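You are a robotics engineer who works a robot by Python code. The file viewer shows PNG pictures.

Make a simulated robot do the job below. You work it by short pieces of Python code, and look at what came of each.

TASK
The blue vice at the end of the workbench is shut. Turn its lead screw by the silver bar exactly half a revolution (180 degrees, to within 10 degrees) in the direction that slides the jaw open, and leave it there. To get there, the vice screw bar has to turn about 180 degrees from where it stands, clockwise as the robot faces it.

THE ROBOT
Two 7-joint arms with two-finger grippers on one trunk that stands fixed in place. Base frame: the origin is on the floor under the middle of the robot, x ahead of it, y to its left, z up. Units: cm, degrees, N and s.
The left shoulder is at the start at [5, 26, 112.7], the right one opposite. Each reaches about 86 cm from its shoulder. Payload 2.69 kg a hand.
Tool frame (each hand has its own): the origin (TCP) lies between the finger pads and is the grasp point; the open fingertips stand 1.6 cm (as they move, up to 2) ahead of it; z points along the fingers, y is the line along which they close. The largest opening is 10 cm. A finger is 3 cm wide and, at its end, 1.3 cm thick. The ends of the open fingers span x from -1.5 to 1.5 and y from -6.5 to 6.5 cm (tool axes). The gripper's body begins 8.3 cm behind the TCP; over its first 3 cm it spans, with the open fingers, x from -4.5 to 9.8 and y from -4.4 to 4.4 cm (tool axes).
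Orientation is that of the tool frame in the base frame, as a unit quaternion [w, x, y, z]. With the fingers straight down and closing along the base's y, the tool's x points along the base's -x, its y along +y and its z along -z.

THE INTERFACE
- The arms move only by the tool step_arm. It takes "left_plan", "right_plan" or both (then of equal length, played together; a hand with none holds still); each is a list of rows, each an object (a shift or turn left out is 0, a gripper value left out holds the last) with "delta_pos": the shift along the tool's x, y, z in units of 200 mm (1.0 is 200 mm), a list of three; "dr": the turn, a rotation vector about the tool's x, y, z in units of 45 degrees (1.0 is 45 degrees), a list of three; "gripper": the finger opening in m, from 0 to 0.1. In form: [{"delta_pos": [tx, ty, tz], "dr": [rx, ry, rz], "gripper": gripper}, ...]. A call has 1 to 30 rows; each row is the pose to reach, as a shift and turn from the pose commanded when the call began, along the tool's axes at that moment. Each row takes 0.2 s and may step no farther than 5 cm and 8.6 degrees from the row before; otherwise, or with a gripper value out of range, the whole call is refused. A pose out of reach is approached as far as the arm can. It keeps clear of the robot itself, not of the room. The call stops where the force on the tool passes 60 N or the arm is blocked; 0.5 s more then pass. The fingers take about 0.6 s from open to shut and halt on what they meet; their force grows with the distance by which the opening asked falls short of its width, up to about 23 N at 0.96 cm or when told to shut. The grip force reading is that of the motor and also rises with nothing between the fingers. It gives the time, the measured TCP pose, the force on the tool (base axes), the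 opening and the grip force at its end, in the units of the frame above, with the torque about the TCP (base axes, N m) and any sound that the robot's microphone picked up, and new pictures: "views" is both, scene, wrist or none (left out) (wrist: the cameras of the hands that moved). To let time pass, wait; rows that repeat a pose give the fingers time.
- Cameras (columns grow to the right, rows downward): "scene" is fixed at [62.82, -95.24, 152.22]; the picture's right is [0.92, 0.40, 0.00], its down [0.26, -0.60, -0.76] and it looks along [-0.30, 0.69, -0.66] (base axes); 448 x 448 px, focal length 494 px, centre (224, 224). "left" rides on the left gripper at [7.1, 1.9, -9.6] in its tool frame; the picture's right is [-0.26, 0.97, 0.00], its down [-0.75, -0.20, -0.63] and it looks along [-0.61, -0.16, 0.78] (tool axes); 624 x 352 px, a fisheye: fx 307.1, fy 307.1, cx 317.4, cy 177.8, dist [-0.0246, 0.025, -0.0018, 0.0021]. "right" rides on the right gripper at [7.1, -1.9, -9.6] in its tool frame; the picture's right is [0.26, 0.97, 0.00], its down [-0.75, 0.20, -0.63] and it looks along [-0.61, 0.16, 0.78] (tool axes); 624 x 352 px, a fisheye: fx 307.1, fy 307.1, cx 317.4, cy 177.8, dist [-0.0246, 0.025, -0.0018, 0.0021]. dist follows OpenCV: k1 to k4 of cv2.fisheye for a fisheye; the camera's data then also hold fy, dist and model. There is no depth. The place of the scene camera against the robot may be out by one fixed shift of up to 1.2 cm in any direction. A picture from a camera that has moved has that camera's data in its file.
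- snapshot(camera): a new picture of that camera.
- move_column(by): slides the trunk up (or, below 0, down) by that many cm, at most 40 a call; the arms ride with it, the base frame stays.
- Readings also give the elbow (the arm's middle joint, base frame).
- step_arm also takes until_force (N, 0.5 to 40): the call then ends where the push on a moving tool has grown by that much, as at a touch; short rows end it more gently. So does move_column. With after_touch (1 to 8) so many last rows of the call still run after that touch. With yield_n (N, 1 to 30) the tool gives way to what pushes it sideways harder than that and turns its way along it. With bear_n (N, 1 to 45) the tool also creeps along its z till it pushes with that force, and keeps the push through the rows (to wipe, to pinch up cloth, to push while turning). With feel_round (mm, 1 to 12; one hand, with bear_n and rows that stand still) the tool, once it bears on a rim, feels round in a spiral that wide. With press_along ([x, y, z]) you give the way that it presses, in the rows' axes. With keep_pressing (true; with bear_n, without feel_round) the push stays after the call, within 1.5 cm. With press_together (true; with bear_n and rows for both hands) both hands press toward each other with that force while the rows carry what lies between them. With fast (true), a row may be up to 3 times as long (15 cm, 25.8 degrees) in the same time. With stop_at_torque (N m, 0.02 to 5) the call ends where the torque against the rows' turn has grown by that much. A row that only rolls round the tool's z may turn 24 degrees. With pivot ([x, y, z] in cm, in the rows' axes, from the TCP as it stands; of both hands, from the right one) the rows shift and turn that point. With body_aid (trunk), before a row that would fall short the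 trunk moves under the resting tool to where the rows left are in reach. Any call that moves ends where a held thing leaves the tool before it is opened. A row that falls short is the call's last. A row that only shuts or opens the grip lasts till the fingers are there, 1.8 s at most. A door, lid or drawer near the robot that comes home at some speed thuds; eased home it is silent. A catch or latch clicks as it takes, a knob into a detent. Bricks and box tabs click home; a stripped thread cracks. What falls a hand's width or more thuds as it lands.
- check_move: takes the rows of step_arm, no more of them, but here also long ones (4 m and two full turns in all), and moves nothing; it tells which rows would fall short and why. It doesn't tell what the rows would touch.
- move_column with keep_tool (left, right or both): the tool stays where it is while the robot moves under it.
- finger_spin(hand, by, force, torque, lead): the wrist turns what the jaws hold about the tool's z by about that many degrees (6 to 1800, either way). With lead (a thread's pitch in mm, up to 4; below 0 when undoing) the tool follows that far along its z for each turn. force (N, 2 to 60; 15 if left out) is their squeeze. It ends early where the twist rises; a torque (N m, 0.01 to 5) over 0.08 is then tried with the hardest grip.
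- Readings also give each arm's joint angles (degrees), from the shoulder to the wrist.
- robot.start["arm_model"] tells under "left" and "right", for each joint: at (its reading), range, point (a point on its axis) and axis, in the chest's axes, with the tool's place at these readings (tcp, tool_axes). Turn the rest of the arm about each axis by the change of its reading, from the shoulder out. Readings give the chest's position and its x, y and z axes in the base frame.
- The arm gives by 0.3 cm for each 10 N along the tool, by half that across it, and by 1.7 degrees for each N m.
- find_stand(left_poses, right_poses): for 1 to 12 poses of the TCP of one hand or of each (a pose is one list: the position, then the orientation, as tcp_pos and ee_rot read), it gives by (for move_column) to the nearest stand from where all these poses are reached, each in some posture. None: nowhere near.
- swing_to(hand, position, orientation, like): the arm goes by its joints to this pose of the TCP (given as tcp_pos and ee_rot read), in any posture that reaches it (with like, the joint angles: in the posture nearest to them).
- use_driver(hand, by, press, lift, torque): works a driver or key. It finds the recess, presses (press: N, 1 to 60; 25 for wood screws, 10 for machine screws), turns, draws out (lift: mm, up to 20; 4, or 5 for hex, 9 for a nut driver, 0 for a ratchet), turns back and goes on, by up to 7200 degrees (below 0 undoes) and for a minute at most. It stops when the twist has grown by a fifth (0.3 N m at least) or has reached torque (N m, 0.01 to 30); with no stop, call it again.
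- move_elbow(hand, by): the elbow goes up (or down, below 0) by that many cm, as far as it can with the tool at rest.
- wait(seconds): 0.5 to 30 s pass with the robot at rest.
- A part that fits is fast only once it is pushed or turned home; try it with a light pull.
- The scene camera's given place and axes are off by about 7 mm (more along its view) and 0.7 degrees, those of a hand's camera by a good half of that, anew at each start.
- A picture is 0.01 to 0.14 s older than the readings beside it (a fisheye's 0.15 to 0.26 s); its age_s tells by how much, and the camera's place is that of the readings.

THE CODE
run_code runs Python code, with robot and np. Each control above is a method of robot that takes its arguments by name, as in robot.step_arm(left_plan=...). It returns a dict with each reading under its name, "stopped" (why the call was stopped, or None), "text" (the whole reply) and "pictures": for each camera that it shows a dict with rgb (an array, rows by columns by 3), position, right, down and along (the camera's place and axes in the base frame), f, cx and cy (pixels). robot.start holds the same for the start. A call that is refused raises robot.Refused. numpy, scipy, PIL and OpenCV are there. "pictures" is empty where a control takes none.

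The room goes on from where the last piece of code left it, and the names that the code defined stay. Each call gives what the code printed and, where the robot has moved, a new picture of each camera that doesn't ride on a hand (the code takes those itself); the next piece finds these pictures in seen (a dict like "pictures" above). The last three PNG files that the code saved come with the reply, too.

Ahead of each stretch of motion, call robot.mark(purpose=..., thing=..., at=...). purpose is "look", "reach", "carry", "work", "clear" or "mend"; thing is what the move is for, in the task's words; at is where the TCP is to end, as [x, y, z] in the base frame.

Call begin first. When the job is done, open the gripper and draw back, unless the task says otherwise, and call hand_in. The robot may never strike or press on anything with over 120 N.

Request:
begin()

```text
The code runs in /workdir/runs/start0.
t: 0.0
left_tcp_pos: [36.91, -7.24, 117.9]
left_ee_rot: [0.0, -0.002, 1.0, 0.0]
left_wrist_force: [0.1, -0.9, 0.0]
left_ft_torque: [0.0, -0.04, 0.01]
left_finger_gap: 10.03
left_grasp_force: 0.1
left_joint angles: [114.7, -2.5, -72.3, 78.7, -67.6, 109.5, -90.9]
left_elbow: [34.79, 22.86, 126.92]
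right_tcp_pos: [33.13, -35.82, 107.92]
right_ee_rot: [0.001, 0.0, 1.0, 0.0]
right_wrist_force: [0.2, 0.1, 0.5]
right_ft_torque: [0.0, 0.0, 0.01]
right_finger_gap: 10.0
right_grasp_force: 0.1
right_joint angles: [-10.9, 110.0, 33.0, 125.0, -61.7, 95.1, -135.9]
right_elbow: [8.98, -56.43, 124.26]
trunk travel left (down, up): [-18.5, 13.7]
chest position: [0.07, -0.07, 112.76]
chest axes: [[1.0, 0.0004, 0.0], [-0.0004, 1.0, 0.0], [0.0, 0.0, 1.0]]
at 0 s; pictures: scene
```

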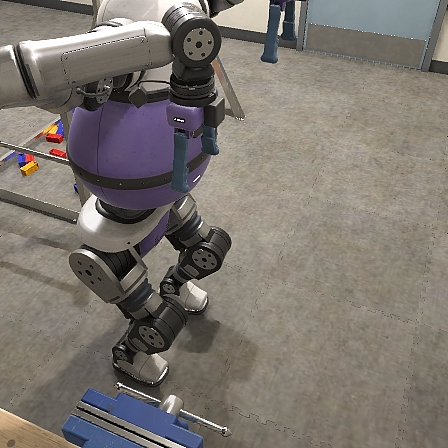

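```python
from PIL import Image
import json
print(robot.start.keys())
print(robot.start['arm_model'])
P={}
for c in ['scene','left','right']:
    r=robot.snapshot(camera=c)
    p=r['pictures'][c]; P[c]=p
    print(c,{k:v for k,v in p.items() if k!='rgb'})
im=Image.fromarray(P['scene']['rgb']).crop((40,340,260,448)).resize((1320,648),Image.LANCZOS); im.save('s.png')
Image.fromarray(P['left']['rgb']).resize((1248,704),Image.LANCZOS).save('l.png')
Image.fromarray(P['right']['rgb']).resize((1248,704),Image.LANCZOS).save('r.png')
```

```text
dict_keys(['stopped', 'text', 't', 'left_tcp_pos', 'left_ee_rot', 'left_wrist_force', 'left_ft_torque', 'left_finger_gap', 'left_grasp_force', 'left_joint angles', 'left_elbow', 'right_tcp_pos', 'right_ee_rot', 'right_wrist_force', 'right_ft_torque', 'right_finger_gap', 'right_grasp_force', 'right_joint angles', 'right_elbow', 'trunk travel left (down, up)', 'chest position', 'chest axes', 'pictures', 'arm_model'])
{'left': {'at': [114.72, -2.5, -72.33, 78.69, -67.6, 109.54, -90.85], 'range': [[-66.0, 170.0], [-23.0, 147.0], [-147.0, 147.0], [2.0, 144.0], [-164.0, 164.0], [-115.0, 115.0], [-172.0, 172.0]], 'point': [[5.0, 19.14, 0.0], [5.0, 26.0, 0.0], [13.98, 25.57, 4.14], [34.62, 22.65, 14.3], [36.63, 13.3, 18.45], [36.99, -7.2, 25.75], [36.99, -7.21, 20.25]], 'axis': [[0.0, -1.0, 0.0], [-0.4181, 0.0, 0.9084], [-0.9075, 0.0437, -0.4177], [0.3864, -0.3032, -0.8711], [-0.0165, 0.942, -0.3353], [0.9998, 0.0175, 0.0], [0.0, 0.0008, 1.0]], 'slides': [False, False, False, False, False, False, False], 'tcp': [36.99, -7.22, 5.25], 'tool_axes': [[-1.0, -0.0027, 0.0], [-0.0027, 1.0, -0.0008], [0.0, -0.0008, -1.0]]}, 'right': {'at': [-10.92, 110.05, 33.04, 125.01, -61.67, 95.09, -135.93], 'range': [[-66.0, 170.0], [-23.0, 147.0], [-147.0, 147.0],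 [2.0, 144.0], [-164.0, 164.0], [-115.0, 115.0], [-172.0, 172.0]], 'point': [[5.0, -19.14, 0.0], [5.0, -26.0, 0.0], [5.64, -35.3, 3.33], [8.98, -56.63, 11.79], [17.48, -50.87, 13.65], [33.07, -35.81, 15.58], [33.07, -35.81, 10.08]], 'axis': [[0.0, -1.0, 0.0], [-0.9819, 0.0, 0.1895], [0.065, -0.9394, 0.3366], [-0.3861, 0.2873, 0.8766], [0.7164, 0.692, 0.0887], [-0.6947, 0.7193, -0.0004], [0.0002, -0.0003, -1.0]], 'slides': [False, False, False, False, False, False, False], 'tcp': [33.08, -35.81, -4.92], 'tool_axes': [[-1.0, 0.0012, -0.0002], [0.0012, 1.0, -0.0003], [0.0002, -0.0003, -1.0]]}}
scene {'position': array([ 62.82, -95.24, 152.22]), 'right': array([0.9168, 0.3993, 0.    ]), 'down': array([ 0.2618, -0.6011, -0.7551]), 'along': array([-0.3015,  0.6923, -0.6556]), 'f': 493.6, 'cx': 224.0, 'cy': 224.0, 'age_s': 0.025}
left {'position': array([ 30. ,  -5.3, 127.6]), 'right': array([ 0.2544,  0.9671, -0.0021]), 'down': array([ 0.7506, -0.196 ,  0.631 ]), 'along': array([ 0.6099, -0.1621, -0.7757]), 'f': 307.1, 'cx': 317.4, 'cy': 177.8, 'fy': 307.1, 'dist': array([-0.0246,  0.025 , -0.0018,  0.0021]), 'model': 'fisheye', 'age_s': 0.246}
right {'position': array([ 26.  , -37.71, 117.48]), 'right': array([-2.579e-01,  9.662e-01, -7.000e-04]), 'down': array([0.7512, 0.2011, 0.6288]), 'along': array([ 0.6076,  0.1617, -0.7776]), 'f': 307.1, 'cx': 317.4, 'cy': 177.8, 'fy': 307.1, 'dist': array([-0.0246,  0.025 , -0.0018,  0.0021]), 'model': 'fisheye', 'age_s': 0.189}
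at 0 s; pictures: s.png, l.png, r.png
```

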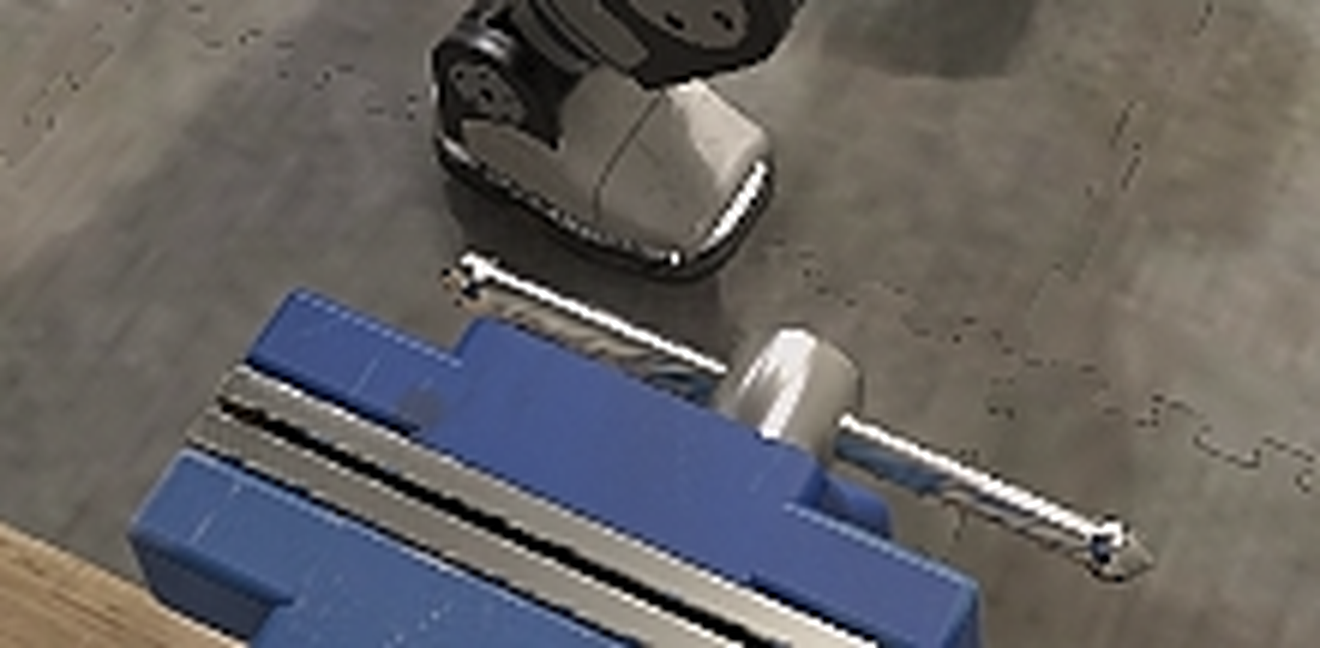

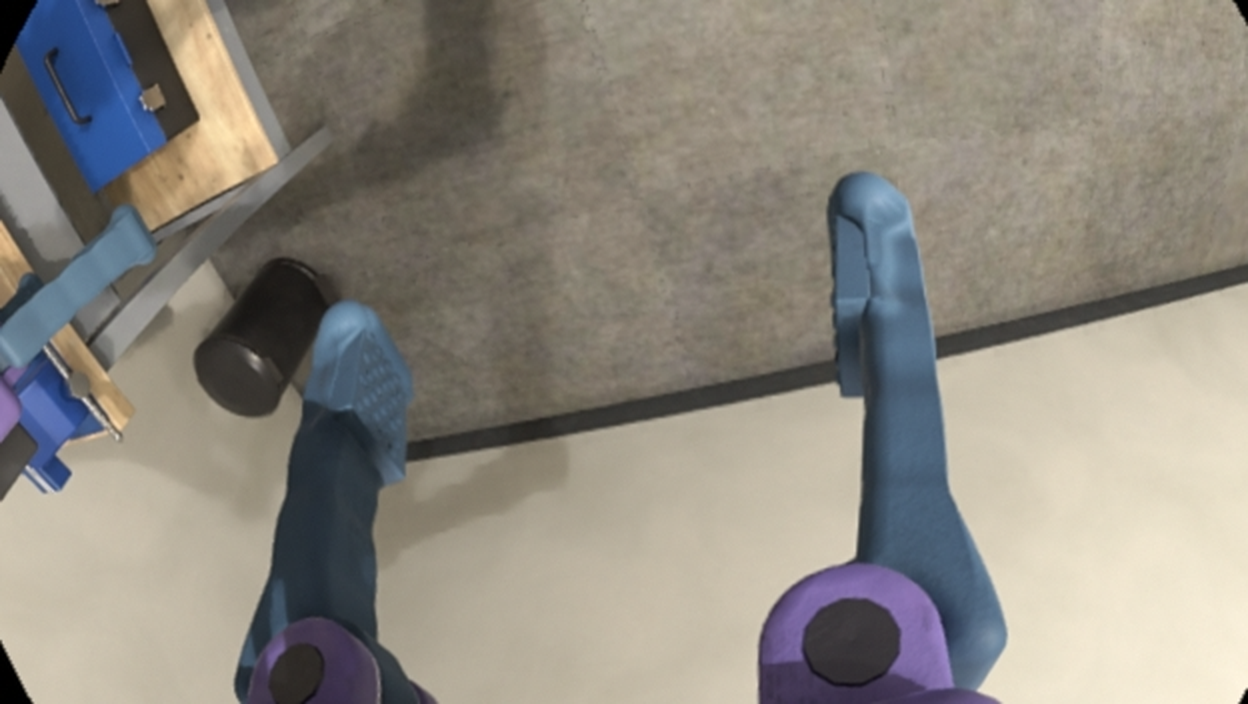

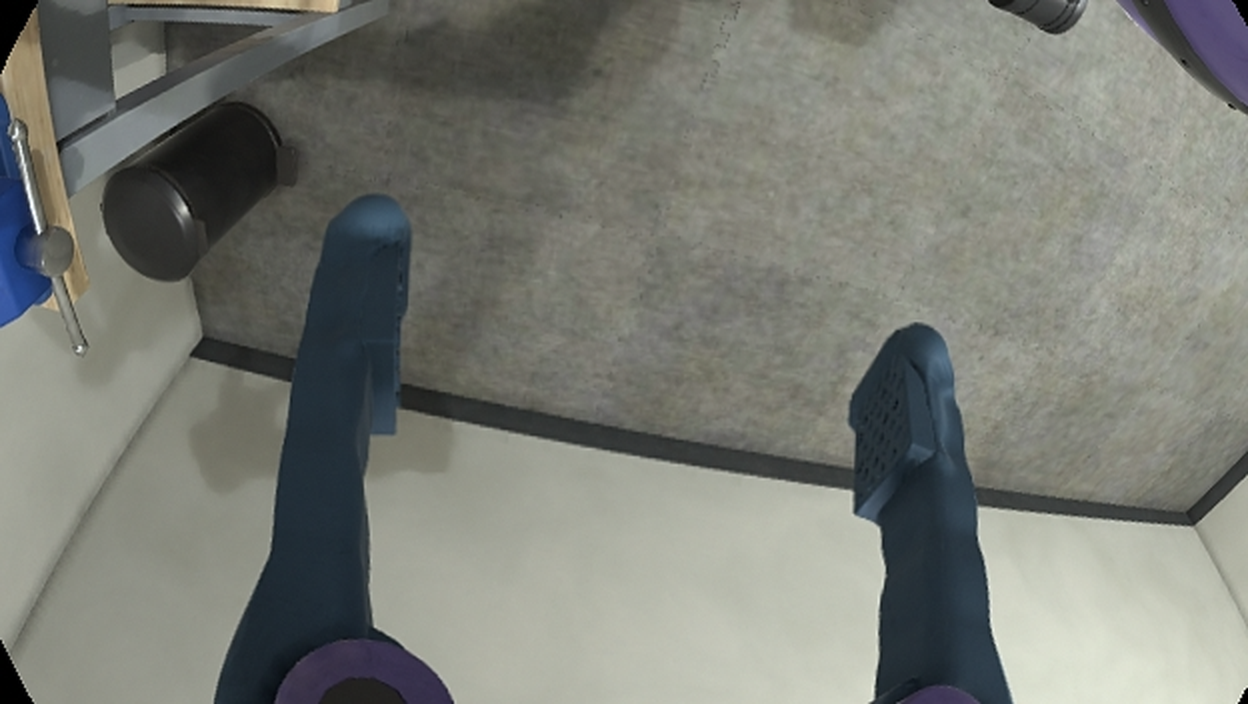

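```python
import cv2
from scipy.spatial.transform import Rotation as Rot
def ray(p,u,v):
    if p.get('model')=='fisheye':
        K=np.array([[p['f'],0,p['cx']],[0,p['fy'],p['cy']],[0,0,1.]])
        x=(u-p['cx'])/p['f']; y=(v-p['cy'])/p['fy']; td=np.hypot(x,y); k=p['dist']; t=td
        for _ in range(30):
            t=td/(1+k[0]*t**2+k[1]*t**4+k[2]*t**6+k[3]*t**8)
        d=np.array([x/td*np.sin(t),y/td*np.sin(t),np.cos(t)])
    else:
        d=np.array([(u-p['cx'])/p['f'],(v-p['cy'])/p['f'],1])
    w=d[0]*np.array(p['right'])+d[1]*np.array(p['down'])+d[2]*np.array(p['along'])
    return np.array(p['position'],float),w/np.linalg.norm(w)
def proj(p,X):
    d=np.array(X,float)-p['position']; x,y,z=d@p['right'],d@p['down'],d@p['along']
    if p.get('model')=='fisheye':
        r=np.hypot(x,y); t=np.arctan2(r,z); k=p['dist']; td=t*(1+k[0]*t**2+k[1]*t**4+k[2]*t**6+k[3]*t**8)
        return np.array([p['cx']+p['f']*td*x/r,p['cy']+p['fy']*td*y/r])
    return np.array([p['cx']+p['f']*x/z,p['cy']+p['f']*y/z])
def tri(obs):
    A=np.zeros((3,3));b=np.zeros(3)
    for p,u,v in obs:
        o,d=ray(p,u,v);M=np.eye(3)-np.outer(d,d);A+=M;b+=M@o
    X=np.linalg.solve(A,b)
    return X,[np.round(proj(p,X)-[u,v],1) for p,u,v in obs]
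def crop(p,box,s,name):
    Image.fromarray(p['rgb']).crop(box).resize(((box[2]-box[0])*s,(box[3]-box[1])*s),Image.BICUBIC).save(name)
crop(P['left'],(0,130,110,260),8,'l.png')
crop(P['right'],(0,40,90,200),7,'r.png')
```

```text
at 0 s; pictures: l.png, r.png
```

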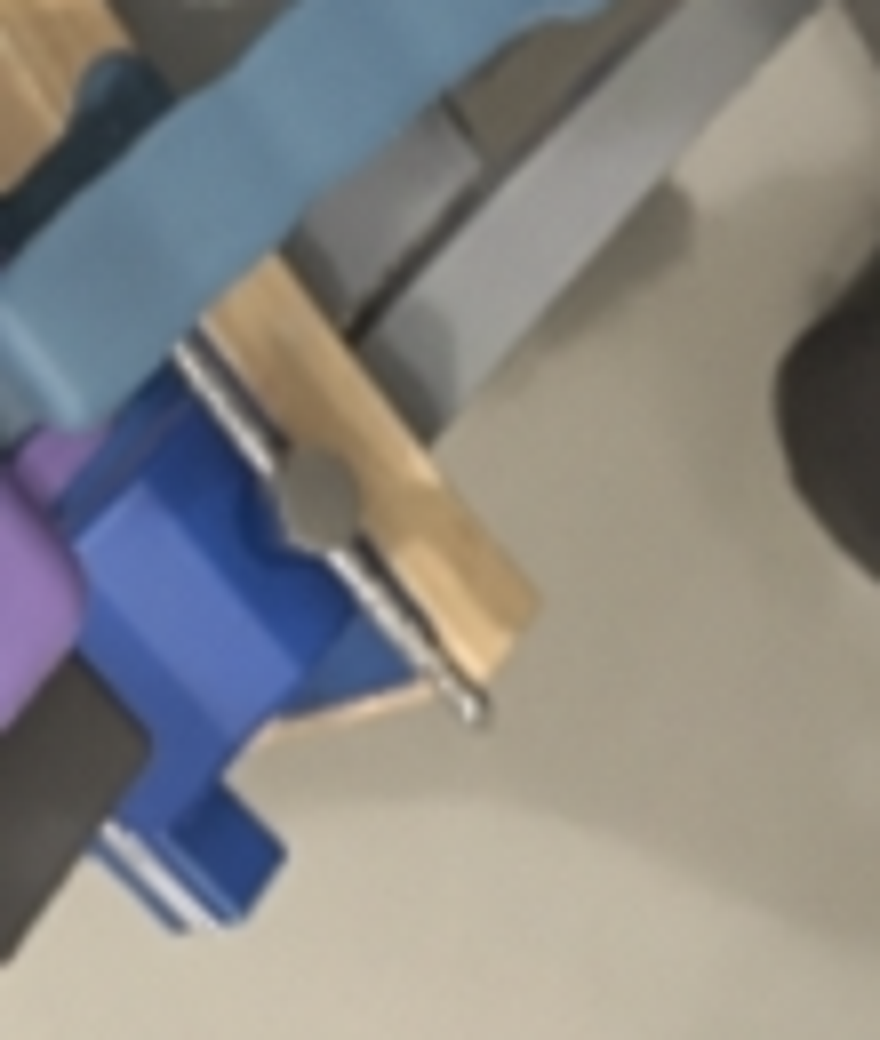

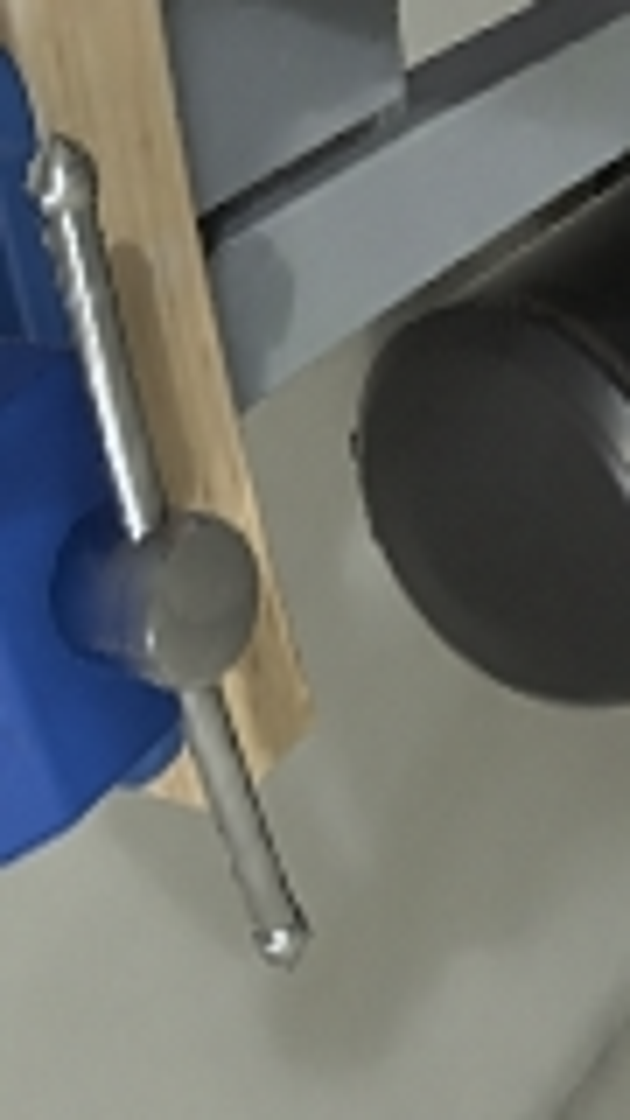

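```python
S=lambda x,y:(P['scene'],40+x/6-.5,340+y/6-.5)
L=lambda x,y:(P['left'],x/8-.5,130+y/8-.5)
Rr=lambda x,y:(P['right'],x/7-.5,40+y/7-.5)
print('far ball',tri([S(1118,552),L(472,707),Rr(283,940)]))
print('far ball',tri([S(1118,552),Rr(283,940)]))
print('far ball',tri([L(472,707),Rr(283,940)]))
print('near ball',tri([S(472,280),Rr(63,175)]))
print('hub face',tri([S(812,370),L(320,497),Rr(205,597)]))
print('hub face',tri([L(320,497),Rr(205,597)]))
print('bench corner',tri([L(490,675),Rr(205,808)]))
print('bench corner',tri([L(540,598),Rr(315,725)]))
print('jaw corner',tri([L(240,925),S(975,580)]))
```

```text
far ball (array([ 52.12935607, -68.96065209,  94.98246459]), [array([ 4. , -1.3]), array([ 0.5, -0.7]), array([-3.1, -2.1])])
far ball (array([ 52.10292017, -68.89074381,  94.79871801]), [array([ 4. , -1.1]), array([-2., -3.])])
far ball (array([ 51.60705181, -67.54551375,  95.77754893]), [array([ 0.2, -0.6]), array([-0.6,  0.8])])
near ball (array([ 36.9571179 , -69.11404798,  94.79506083]), [array([2.7, 0.1]), array([-1.7, -2.4])])
hub face (array([ 44.6222704 , -68.03204833,  94.89347448]), [array([ 2.8, -0.4]), array([ 0.3, -1. ]), array([-2.7, -0.9])])
hub face (array([ 44.39367516, -67.01917709,  95.46369627]), [array([ 0.2, -0.8]), array([-0.9,  1.2])])
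bench corner (array([ 54.59209812, -76.383902  ,  90.10497173]), [array([ 0.1, -0.2]), array([-0.2,  0.2])])
bench corner (array([ 53.76523561, -74.50816779,  87.71257477]), [array([ 0.2, -0.8]), array([-0.7,  1. ])])
jaw corner (array([ 51.50738223, -74.26945274, 102.99006678]), [array([-0.9, -0.6]), array([2.4, 0.3])])
at 0 s; pictures: none, as the robot has not moved
```

```python
from scipy.optimize import least_squares
from scipy.spatial.transform import Slerp
am=robot.start['arm_model']['right']
def fk(q,chest=np.array([0.07,-0.07,112.76])):
    R=np.eye(3);t=np.zeros(3);pts=[]
    for i in range(7):
        a=np.array(am['axis'][i]);a/=np.linalg.norm(a);p=np.array(am['point'][i])
        pts.append(R@p+t+chest)
        Ri=Rot.from_rotvec(a*np.radians(q[i]-am['at'][i])).as_matrix()
        t=t+R@(p-Ri@p);R=R@Ri
    return R@np.array(am['tcp'])+t+chest,R@np.array(am['tool_axes']).T,pts
lo,hi=np.array(am['range']).T
def ik(p,R,q0):
    def f(q):
        pp,RR,_=fk(q)
        return np.r_[pp-p,30*Rot.from_matrix(RR@R.T).as_rotvec(),0.003*(q-q0)]
    s=least_squares(f,np.clip(q0,lo+.01,hi-.01),bounds=(lo,hi));return s.x,np.linalg.norm(s.fun[:6])
def q2R(q): return Rot.from_quat([q[1],q[2],q[3],q[0]]).as_matrix()
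def R2q(R):
    x=Rot.from_matrix(R).as_quat();return [x[3],x[0],x[1],x[2]]
def rows(p0,R0,poses,grip=None):
    out=[]
    for i,(p,R) in enumerate(poses):
        r={'delta_pos':(R0.T@(p-p0)/20).tolist(),'dr':(np.degrees(Rot.from_matrix(R0.T@R).as_rotvec())/45).tolist()}
        if grip is not None: r['gripper']=float(grip[i] if hasattr(grip,'__len__') else grip)
        out.append(r)
    return out
def line(p0,R0,p1,R1,n):
    sl=Slerp([0,1],Rot.from_matrix([R0,R1]))
    return [(p0+(p1-p0)*s,sl(s).as_matrix()) for s in np.arange(1,n+1)/n]
p0=np.array(robot.start['right_tcp_pos']);R0=q2R(robot.start['right_ee_rot'])
RA=np.array([[-1,0,0],[0,0,-1],[0,-1,0.]]).T
C=np.array([44.5,-68.7,95.1])
for name,Rg in [('A',RA),('B',RA@Rot.from_euler('z',-179.5,degrees=True).as_matrix())]:
  for side in [1,-1]:
    q=np.array(am['at']);pg=C+[4.5*side,0,0]
    for p,R in line(p0,R0,pg+[0,10,0],Rg,12)+line(pg+[0,10,0],Rg,pg,Rg,3):
        q,e=ik(p,R,q)
    print(name,side,q.round(),round(e,2),fk(q)[2][3].round())
    for a in range(15,181,15):
        Ra=Rot.from_rotvec([0,-np.radians(a),0]).as_matrix()
        q,e=ik(C+Ra@(pg-C),Ra@Rg,q)
        if a%90==0: print('   ',a,q.round(),round(e,2),fk(q)[2][3].round())
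pg=C+[4.5,0,0]
poses=line(p0,R0,pg+[0,10,0],RA,6)+[(pg,RA)]
for a in range(30,181,30):
    Ra=Rot.from_rotvec([0,-np.radians(a),0]).as_matrix();poses.append((C+Ra@(pg-C),Ra@RA))
print(robot.check_move(right_plan=rows(p0,R0,poses))['text'])
```

```text
A 1 [ -66.  146.    0.   82. -124.   85. -121.] 0.52 [ 31. -44. 122.]
    90 [ -55.  128.    9.   94. -142.   99.  -40.] 0.0 [ 23. -52. 123.]
    180 [ -66.  111.   26.  100. -160.  108.   45.] 0.0 [ 17. -57. 116.]
A -1 [ -57.  135.   -3.  100. -135.   95. -114.] 0.0 [ 26. -49. 124.]
    90 [ -66.  141.    0.   90. -129.   88.  -24.] 1.88 [ 29. -47. 121.]
    180 [ -66.  146.    0.   82. -124.   85.   59.] 0.53 [ 31. -44. 122.]
B 1 [ -66.  147.  -49.  107. -164.   67. -172.] 43.61 [ 30. -45. 122.]
    90 [ -58.  147.  -20.  106. -138.   85. -172.] 11.67 [ 29. -45. 126.]
    180 [ -57.  133.   -2.  100. -136.   96. -115.] 0.0 [ 25. -50. 123.]
B -1 [ -66.  147.  -54.  126. -164.   86. -172.] 38.87 [ 30. -45. 123.]
    90 [ -66.  147.  -15.  102. -135.   82. -172.] 9.74 [ 31. -44. 122.]
    180 [ -66.  146.    0.   82. -124.   85. -120.] 0.52 [ 31. -44. 122.]
right hand would fall short: row 6, 7 (row 6: joint 1, 2 at its end (1 is at the shoulder); short by 0.5 cm and 1.0 degrees; another posture of the arm reaches the last pose; with body_aid the robot looks for a place from which the rows are in reach)
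at 0 s; pictures: scene
```

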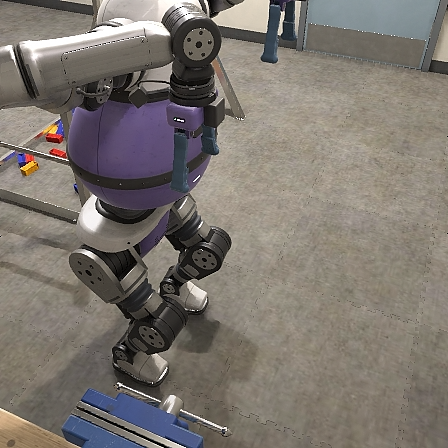

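```python
rng=np.random.default_rng(0)
def margin(q): return np.min(np.minimum(q-lo,hi-q))
for side in [1,-1]:
    pg=C+[4.5*side,0,0];sol=[]
    for _ in range(60):
        q,e=ik(pg,RA,rng.uniform(lo,hi))
        if e<0.05: sol.append(q)
    sol.sort(key=lambda q:-fk(q)[2][3][2])
    print('side',side)
    for q in sol: print(q.round(),fk(q)[2][3].round(),round(margin(q)))
```

```text
side 1
[104.   6. 147.  80.  89. -57.  68.] [ 37. -31. 119.] 0
[104.   6. 147.  80.  89. -57.  68.] [ 37. -31. 119.] 0
[ 104.    6.  147.   80.  -91.   57. -112.] [ 37. -31. 119.] 0
[104.   6. 147.  80.  89. -57.  68.] [ 37. -31. 119.] 0
[104.   6. 147.  80.  89. -57.  68.] [ 37. -31. 119.] 0
[ 103.    4.  144.   80.  -88.   54. -112.] [ 37. -30. 118.] 3
[ 104.   54. -147.   80.   30. -100.   43.] [ 25. -52. 116.] 0
[ 104.   54. -147.   80.   30. -100.   43.] [ 25. -52. 116.] 0
[ 104.   54. -147.   80.   30. -100.   43.] [ 25. -52. 116.] 0
[ 104.   54. -147.   80.   30. -100.   43.] [ 25. -52. 116.] 0
[ 97.  -2. 134.  80. 103. -46.  67.] [ 38. -26. 116.] 13
[ 96.  -4. 131.  80. 107. -43.  66.] [ 38. -25. 115.] 16
[ 90.  -8. 123.  80. 117. -37.  62.] [ 38. -23. 112.] 15
[  78.   64. -104.   80.    6. -106.   26.] [ 21. -55. 109.] 9
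[  82.  -12.  110.   80.  -43.   29. -129.] [ 37. -21. 107.] 11
[  78.  -13.  104.   80.  -31.   27. -136.] [ 37. -20. 105.] 10
[  61.   64.  -80.   80.   -5. -106.   19.] [ 19. -55. 105.] 9
[ 74. -14.  98.  80. 161. -25.  35.] [ 36. -20. 103.] 3
[ 73. -14.  97.  80. 164. -25.  33.] [ 36. -20. 103.] 0
[ 73. -14.  97.  80. 164. -25.  33.] [ 36. -20. 103.] 0
[ 73. -14.  97.  80. 164. -25.  33.] [ 36. -20. 103.] 0
[  49.   62.  -62.   80.  -13. -105.   12.] [ 18. -54. 102.] 10
[  41.   60.  -49.   80.  -20. -103.    8.] [ 18. -54. 100.] 12
[  63.  -14.   83.   80. -164.  -25.   10.] [ 34. -20.  98.] 0
[  62.  -14.   82.   80.   19.   25. -172.] [ 34. -20.  98.] 0
[  62.  -14.   82.   80.   19.   25. -172.] [ 34. -20.  98.] 0
[  32.   54.  -33.   80.  -30. -100.    1.] [ 17. -52.  96.] 15
[  58.  -13.   75.   80. -147.  -27.   -1.] [ 33. -20.  96.] 10
[  57.  -13.   74.   80. -144.  -28.   -3.] [ 33. -21.  95.] 10
[ 54. -12.  70.  80.  44.  30. 172.] [ 32. -21.  94.] 0
[ 54. -12.  70.  80.  44.  30. 172.] [ 32. -21.  94.] 0
[  53.  -12.   69.   80. -135.  -30.   -9.] [ 32. -21.  94.] 11
[ 26.  45. -16.  80. -43. -94.  -7.] [ 17. -49.  92.] 21
[ 25.  45. -15.  80. 136.  94. 172.] [ 17. -49.  92.] 0
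[ 25.  45. -15.  80. 136.  94. 172.] [ 17. -49.  92.] 0
[ 25.  45. -15.  80. 136.  94. 172.] [ 17. -49.  92.] 0
[ 24.  40.  -9.  80. -49. -90. -11.] [ 17. -47.  90.] 25
[ 24.  39.  -7.  80. -51. -89. -12.] [ 17. -47.  90.] 26
[ 42.  -5.  50.  80.  72.  42. 159.] [ 28. -25.  89.] 13
[  38.   -1.   44.   80. -101.  -47.  -23.] [ 26. -27.  88.] 22
[ 34.   3.  38.  80. -94. -53. -24.] [ 25. -29.  86.] 26
[ 25.  24.  11.  80. -67. -76. -20.] [ 19. -40.  86.] 39
[ 33.   4.  35.  80. -91. -55. -24.] [ 24. -30.  86.] 27
[ 31.   8.  30.  80.  94.  59. 156.] [ 23. -32.  86.] 16
[ 29.  12.  25.  80.  98.  63. 156.] [ 22. -34.  85.] 16
side -1
[ -59.  147.  -12.  100. -125.   85. -106.] [ 30. -44. 125.] 0
[ -59.  147.  -12.  100. -125.   85. -106.] [ 30. -44. 125.] 0
[ -59.  147.  -12.  100. -125.   85. -106.] [ 30. -44. 125.] 0
[ 110.    7.  147.  100. -105.   59.  -94.] [ 36. -31. 122.] 0
[106.   2. 142. 100.  80. -53.  88.] [ 37. -29. 120.] 5
[ 110.   71. -147.  100. -164.  109. -139.] [ 17. -57. 115.] 0
[ 110.   71. -147.  100. -164.  109. -139.] [ 17. -57. 115.] 0
[ 110.   71. -147.  100.   16. -109.   41.] [ 17. -57. 115.] 0
[ 110.   71. -147.  100.   16. -109.   41.] [ 17. -57. 115.] 0
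[ 109.   72. -146.  100. -164.  109. -139.] [ 16. -57. 115.] 0
[ 109.   72. -146.  100. -164.  109. -139.] [ 16. -57. 115.] 0
[ 88. -13. 119. 100. -80.  28. -92.] [ 38. -20. 111.] 10
[ 86. -14. 116. 100. 102. -26.  87.] [ 37. -20. 110.] 9
[  70.   78.  -98.  100.    2. -111.   28.] [ 13. -58. 110.] 4
[  60.   78.  -87.  100.   -1. -111.   26.] [ 13. -58. 109.] 4
[  37.   77.  -60.  100.   -7. -111.   21.] [ 11. -58. 106.] 4
[  36.   77.  -58.  100.   -8. -111.   20.] [ 11. -58. 106.] 4
[ 75. -18. 104. 100. 122. -16.  76.] [ 36. -18. 104.] 5
[  26.   75.  -45.  100.  -12. -110.   17.] [ 11. -58. 104.] 5
[  17.   72.  -34.  100.  164.  109. -167.] [ 10. -57. 102.] 0
[  17.   72.  -34.  100.  164.  109. -167.] [ 10. -57. 102.] 0
[  17.   72.  -34.  100.  164.  109. -167.] [ 10. -57. 102.] 0
[  17.   72.  -34.  100.  164.  109. -167.] [ 10. -57. 102.] 0
[  12.   69.  -26.  100.  -20. -108.    9.] [ 10. -57. 101.] 7
[  11.   67.  -23.  100.  -22. -108.    8.] [  9. -56. 100.] 7
[ 66. -19.  93. 100. 164. -10.  41.] [ 34. -17. 100.] 0
[  61.  -19.   87.  100. -164.  -10.   13.] [ 33. -17.  97.] 0
[  60.  -19.   86.  100.   21.   10. -172.] [ 33. -17.  97.] 0
[  60.  -19.   86.  100.   21.   10. -172.] [ 33. -17.  97.] 0
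[  60.  -19.   86.  100.   21.   10. -172.] [ 33. -17.  97.] 0
[  60.  -19.   86.  100.   21.   10. -172.] [ 33. -17.  97.] 0
[ 56. -19.  82. 100.  40.  12. 172.] [ 32. -17.  95.] 0
[ 56. -19.  82. 100.  40.  12. 172.] [ 32. -17.  95.] 0
[   4.   58.   -9.  100.  -33. -103.   -2.] [  8. -54.  95.] 12
[  3.  50.  -2. 100. -40. -99.  -8.] [  8. -51.  92.] 16
[ 48. -17.  72. 100.  65.  19. 153.] [ 29. -18.  92.] 6
[  47.  -17.   71.  100. -113.  -20.  -29.] [ 29. -18.  91.] 6
[  44.  -16.   68.  100. -108.  -22.  -31.] [ 28. -19.  90.] 7
[ 41. -15.  64. 100.  77.  25. 147.] [ 27. -20.  89.] 8
[ 41. -15.  64. 100.  77.  26. 147.] [ 27. -20.  89.] 8
[  4.  37.   9. 100. -52. -89. -18.] [  9. -46.  87.] 26
[  5.  37.   9. 100. -52. -88. -18.] [  9. -46.  87.] 27
[  6.  32.  13. 100. -56. -84. -21.] [ 10. -44.  85.] 31
[ 31.  -8.  52. 100.  89.  38. 144.] [ 23. -23.  85.] 15
[  6.  30.  15. 100. -58. -82. -22.] [ 10. -43.  85.] 33
[  7.  28.  16. 100. -59. -81. -23.] [ 10. -42.  84.] 34
[  9.  23.  20. 100. -63. -76. -26.] [ 11. -40.  83.] 39
[ 10.  19.  23. 100. 114.  73. 152.] [ 12. -38.  83.] 20
[ 17.   7.  33. 100. 104.  59. 147.] [ 16. -31.  82.] 25
[ 14.  12.  29. 100. -72. -65. -31.] [ 14. -34.  82.] 35
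[ 16.   8.  32. 100. -74. -61. -32.] [ 16. -32.  82.] 31
[ 15.  10.  31. 100. -73. -62. -32.] [ 15. -33.  82.] 33
at 0 s; pictures: none, as the robot has not moved
```

```python
pg=C+[4.5,0,0]
pre=pg+[0,11,0]
qg,_=ik(pg,RA,np.array([25,30,4,80,-60,-82,-17.]))
qp,e=ik(pre,RA,qg);print(qp.round(),e,fk(qp)[2][3].round())
q0=np.array(am['at'])
for s in np.linspace(0,1,11):
    p,R,pts=fk(q0+(qp-q0)*s);print(round(s,1),p.round(),R[:,2].round(2),'elbow',pts[3].round(),'wrist',pts[5].round())
q=qg
for a in range(0,196,15):
    Ra=Rot.from_rotvec([0,-np.radians(a),0]).as_matrix()
    q,e=ik(C+Ra@(pg-C),Ra@RA,q)
    if a%45==0: print('   ',a,q.round(),round(e,2),fk(q)[2][3].round())
for dz in [5,10,15]:
    q=q0.copy();d=np.array([0,0,dz])
    for p,R in line(p0,R0,pre+d,RA,12)+line(pre+d,RA,pg+d,RA,3): q,e=ik(p,R,q)
    print(dz,q.round(),e)
```

```text
[ 22.  22.  -3.  90. -68. -93. -21.] 0.0004306782338225767 [ 19. -38.  85.]
0.0 [ 33. -36. 108.] [ 0. -0. -1.] elbow [  9. -57. 125.] wrist [ 33. -36. 128.]
0.1 [ 39. -34. 109.] [ 0.28  0.35 -0.89] elbow [  8. -58. 120.] wrist [ 34. -41. 127.]
0.2 [ 45. -34. 112.] [ 0.55  0.57 -0.61] elbow [  7. -59. 115.] wrist [ 34. -45. 125.]
0.3 [ 50. -36. 117.] [ 0.76  0.61 -0.24] elbow [  7. -59. 110.] wrist [ 35. -49. 122.]
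0.4 [ 54. -42. 121.] [0.87 0.47 0.14] elbow [  7. -58. 105.] wrist [ 36. -51. 118.]
0.5 [ 55. -49. 122.] [0.88 0.19 0.43] elbow [  8. -56. 100.] wrist [ 37. -53. 113.]
0.6 [ 55. -56. 121.] [ 0.8  -0.16  0.58] elbow [ 10. -54.  96.] wrist [ 39. -52. 109.]
0.7 [ 54. -61. 116.] [ 0.64 -0.5   0.58] elbow [ 12. -51.  92.] wrist [ 41. -51. 104.]
0.8 [ 53. -63. 110.] [ 0.44 -0.77  0.45] elbow [ 14. -47.  89.] wrist [ 44. -48. 100.]
0.9 [ 51. -62. 102.] [ 0.22 -0.95  0.24] elbow [ 16. -43.  87.] wrist [ 46. -43.  97.]
1.0 [ 49. -58.  95.] [ 0. -1.  0.] elbow [ 19. -38.  85.] wrist [ 49. -37.  95.]
    0 [ 24.  30.   4.  80. -61. -82. -17.] 0.0 [ 18. -43.  87.]
    45 [ 24.  26.  11.  86. -64. -79.  20.] 0.0 [ 19. -41.  87.]
    90 [ 21.  22.  19.  94. -66. -74.  58.] 0.0 [ 18. -39.  85.]
    135 [ 17.  15.  26. 100. -69. -68. 100.] 0.0 [ 16. -36.  83.]
    180 [ 15.  10.  31. 100. -73. -62. 148.] 0.0 [ 15. -33.  82.]
5 [ -59.  140.    6.   85. -131.   91. -129.] 0.0001694518517338605
10 [ -51.  140.    3.   87. -131.   91. -134.] 0.000167762514414149
15 [ -43.  140.    2.   89. -131.   91. -139.] 0.00016758965997064234
at 0 s; pictures: none, as the robot has not moved
```

```python
robot.mark(purpose='reach',thing='silver bar of the vice',at=pre.tolist())
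r=robot.swing_to(hand='right',position=pre.tolist(),orientation=[float(x) for x in R2q(RA)],like=qp.tolist())
print(r['text'])
r=robot.snapshot(camera='right');P['r1']=r['pictures']['right']
print({k:v for k,v in P['r1'].items() if k!='rgb'})
P['l1']=robot.snapshot(camera='left')['pictures']['left']
crop(P['r1'],(0,0,624,352),2,'r.png');crop(P['l1'],(0,130,110,260),8,'l.png')
```

```text
Traceback (most recent call last):
  File "code7", line 3, in <module>
    r=robot.swing_to(hand='right',position=pre.tolist(),orientation=[float(x) for x in R2q(RA)],like=qp.tolist())
Refused: it found no way there; nothing moved
at 0 s; pictures: scene
```

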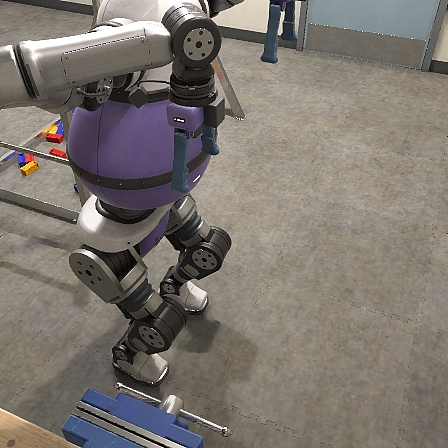

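```python
for dz in [4,7,10,13]:
    d=np.array([0,0,dz])
    poses=line(p0,R0,pre+d,RA,8)+[(pg+d,RA)]
    q=q0.copy();mm=[]
    for a in range(15,196,15):
        Ra=Rot.from_rotvec([0,-np.radians(a-0.1),0]).as_matrix();poses.append((C+d+Ra@(pg-C),Ra@RA))
    for p,R in poses:
        q,e=ik(p,R,q);mm.append(round(margin(q)))
    print(dz,robot.check_move(right_plan=rows(p0,R0,poses[:-1]))['text'],mm,q.round())
```

```text
4 every row is in reach [20, 20, 20, 14, 9, 4, 0, 0, 5, 7, 9, 11, 13, 13, 11, 8, 5, 2, 0, 0, 0, 0] [ -62.  107.   29.  102. -164.  110.   52.]
7 every row is in reach [19, 19, 19, 14, 9, 5, 1, 0, 7, 10, 13, 16, 15, 13, 10, 8, 5, 1, 0, 0, 0, 0] [ -53.  106.   24.  104. -164.  110.   48.]
10 every row is in reach [19, 18, 18, 14, 10, 5, 1, 0, 7, 10, 13, 16, 15, 13, 10, 8, 5, 1, 0, 0, 0, 0] [ -44.  106.   20.  106. -164.  111.   44.]
13 every row is in reach [18, 17, 17, 14, 10, 5, 1, 0, 7, 10, 12, 16, 16, 13, 10, 8, 5, 1, 0, 0, 0, 0] [ -36.  106.   16.  107. -164.  111.   40.]
at 0 s; pictures: scene
```

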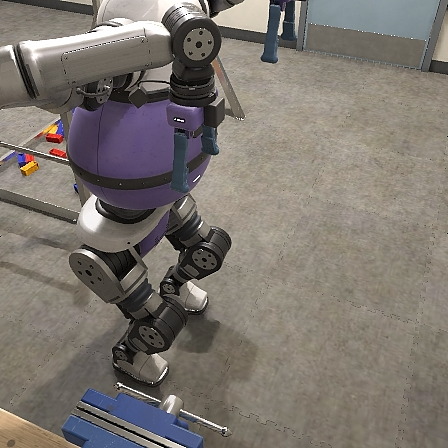

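```python
pre=pg+[0,9,0]
robot.mark(purpose='reach',thing='silver bar of the vice',at=pre.tolist())
r=robot.move_column(by=-9);print(r['stopped'],r['right_tcp_pos'],r['right_ee_rot'])
pc=np.array(r['right_tcp_pos']);Rc=q2R(r['right_ee_rot'])
def ease(n,k=3):
    v=np.minimum(np.minimum(np.arange(1,n+1),np.arange(n,0,-1)),k);return np.cumsum(v)/v.sum()
def eline(p0,R0,p1,R1,n):
    sl=Slerp([0,1],Rot.from_matrix([R0,R1]))
    return [(p0+(p1-p0)*s,sl(min(s,1)).as_matrix()) for s in ease(n)]
if not r['stopped']:
    r=robot.step_arm(right_plan=rows(pc,Rc,eline(pc,Rc,pre,RA,14),np.linspace(0.1,0.06,14)),views='wrist')
    pc,Rc=pre.copy(),RA.copy()
    print(r['text'])
    P['r1']=robot.snapshot(camera='right')['pictures']['right']
    print({k:v for k,v in P['r1'].items() if k!='rgb'})
    P['l1']=robot.snapshot(camera='left')['pictures']['left']
    crop(P['r1'],(0,0,624,352),2,'r.png');crop(P['l1'],(0,130,160,330),5,'l.png')
```

```text
None [33.1, -35.85, 98.89] [0.002, 0.001, 1.0, 0.0]
t: 4.8
left_tcp_pos: [36.97, -7.27, 109.06]
left_ee_rot: [0.0, -0.002, 1.0, 0.0]
left_wrist_force: [0.0, -0.9, -0.3]
left_ft_torque: [0.0, 0.03, -0.02]
left_finger_gap: 10.03
left_grasp_force: 0.1
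left_joint angles: [114.7, -2.6, -72.2, 78.7, -67.7, 109.7, -90.8]
left_elbow: [34.58, 22.63, 118.14]
right_tcp_pos: [48.96, -59.71, 95.04]
right_ee_rot: [0.001, 0.002, -0.707, 0.708]
right_wrist_force: [0.2, 0.2, 0.0]
right_ft_torque: [0.0, -0.02, -0.01]
right_finger_gap: 6.0
right_grasp_force: 0.1
right_joint angles: [-53.4, 143.7, 12.2, 95.1, -126.1, 103.0, -130.0]
right_elbow: [27.9, -45.25, 118.25]
right joints allow a turn about the tool's z of: [310.0, -40.0]
trunk travel left (down, up): [-9.5, 22.7]
chest position: [-0.1, -0.05, 103.72]
chest axes: [[1.0, 0.0, -0.0001], [0.0, 1.0, 0.0001], [0.0001, -0.0001, 1.0]]
{'position': array([ 41.99, -50.06,  97.1 ]), 'right': array([-2.625e-01,  1.000e-04, -9.650e-01]), 'down': array([ 0.7498,  0.6294, -0.2039]), 'along': array([ 0.6074, -0.777 , -0.1653]), 'f': 307.1, 'cx': 317.4, 'cy': 177.8, 'fy': 307.1, 'dist': array([-0.0246,  0.025 , -0.0018,  0.0021]), 'model': 'fisheye', 'age_s': 0.21}
at 5 s; pictures: scene, r.png, l.png
```

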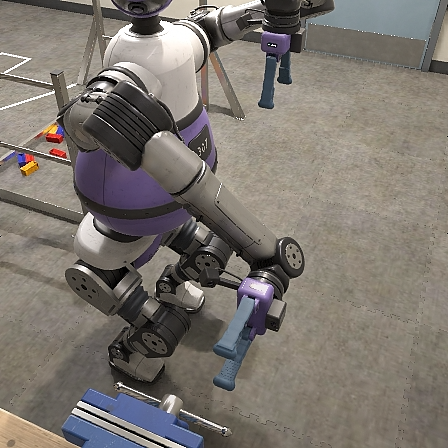

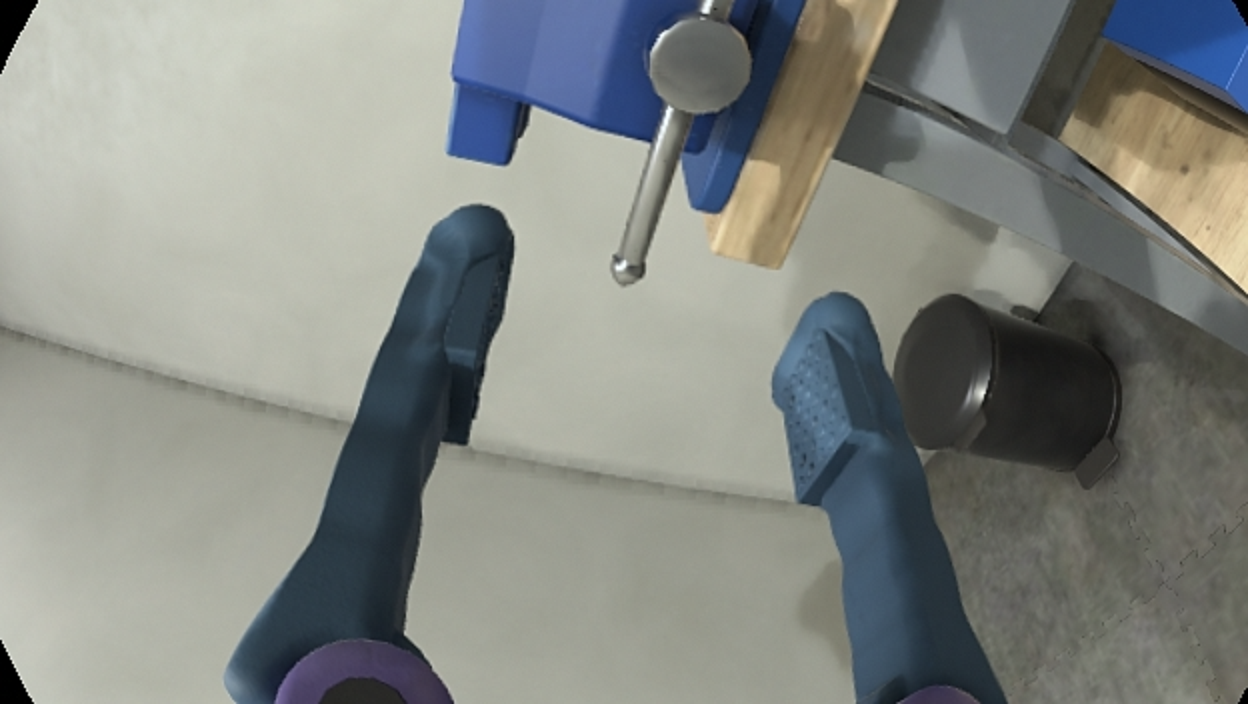

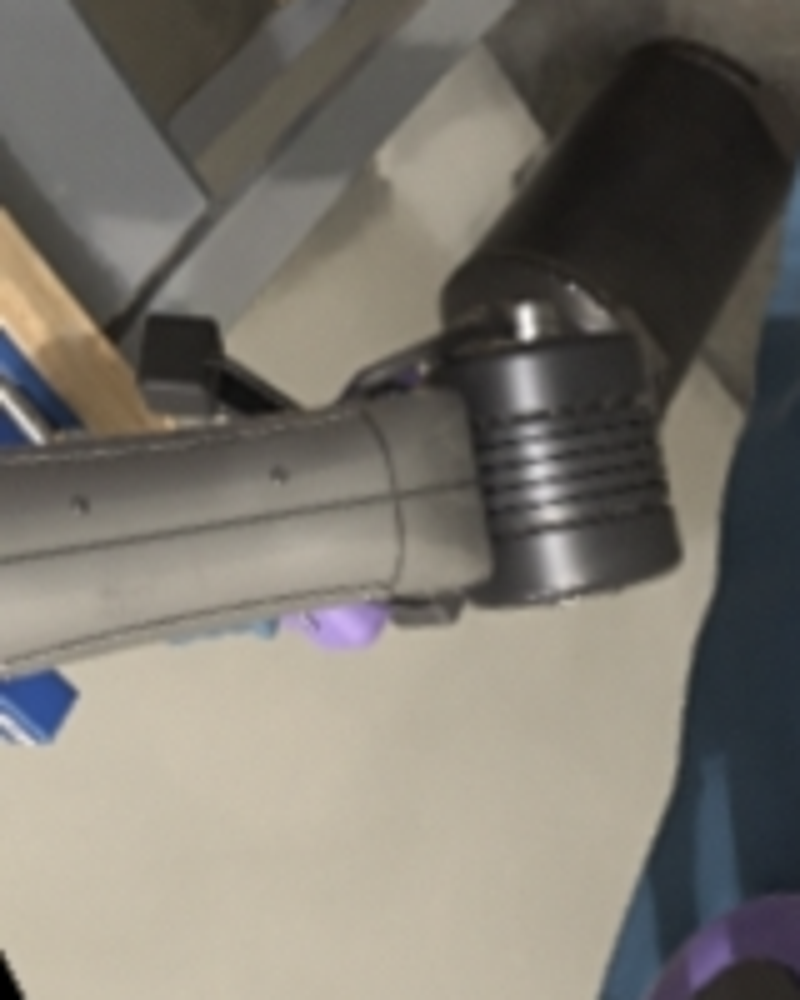

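```python
R1=lambda x,y:(P['r1'],x/2-.5,y/2-.5)
print('far ball',tri([R1(628,268),Rr(283,940)]))
print('far ball',tri([R1(628,268),Rr(283,940),L(472,707)]))
print('far ball',tri([R1(628,268),S(1118,552)]))
print('hub face',tri([R1(701,65),Rr(205,597)]))
print('hub face',tri([R1(701,65),Rr(205,597),L(320,497)]))
print('bench corner',tri([L(490,675),Rr(205,808),R1(715,253)]))
print('bench corner',tri([L(540,598),Rr(315,725),R1(779,269)]))
P['s1']=seen['scene']
crop(P['r1'],(210,0,410,160),6,'r.png')
crop(P['s1'],(150,290,290,448),7,'s.png')
print(proj(P['s1'],r['right_tcp_pos']), [ (proj(P['s1'],np.array(r['right_tcp_pos'])+[0,-1.7,z])+.5-[150,290])*7 for z in (3.6,-3.6)])
print([ (proj(P['r1'],np.array(r['right_tcp_pos'])+[0,-1.7,z])+.5)*2 for z in (3.6,-3.6)])
```

```text
far ball (array([ 53.07421097, -69.26166057,  94.37046713]), [array([ 0.1, -0.1]), array([0., 0.])])
far ball (array([ 52.54031252, -68.88542889,  94.75674173]), [array([-3.3, -4.8]), array([-0.9, -0.7]), array([ 2.3, -0.2])])
far ball (array([ 52.14144052, -68.75944778,  94.45281253]), [array([ 2.3, -7.7]), array([ 4.7, -0.6])])
hub face (array([ 45.12511386, -68.315908  ,  94.28348763]), [array([-0.4,  0.3]), array([ 0. , -0.3])])
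hub face (array([ 45.04423547, -68.48530632,  94.43581309]), [array([-2.8, -2.2]), array([-1.8, -0.4]), array([ 1.8, -0.6])])
bench corner (array([ 55.24732186, -77.24457802,  89.43489077]), [array([1.4, 0.2]), array([0.1, 0.1]), array([-0.8, -3.8])])
bench corner (array([ 54.49792585, -75.62526306,  86.7203152 ]), [array([ 1.7, -0.7]), array([-0.6,  0.1]), array([-2.6, -3.3])])
[235.02669821 359.50570722] [array([565.64799732, 450.07811367]), array([562.55825717, 665.00608783])]
[array([481.82688568, 253.00658268]), array([791.40903294, 323.88050895])]
at 5 s; pictures: r.png, s.png
```

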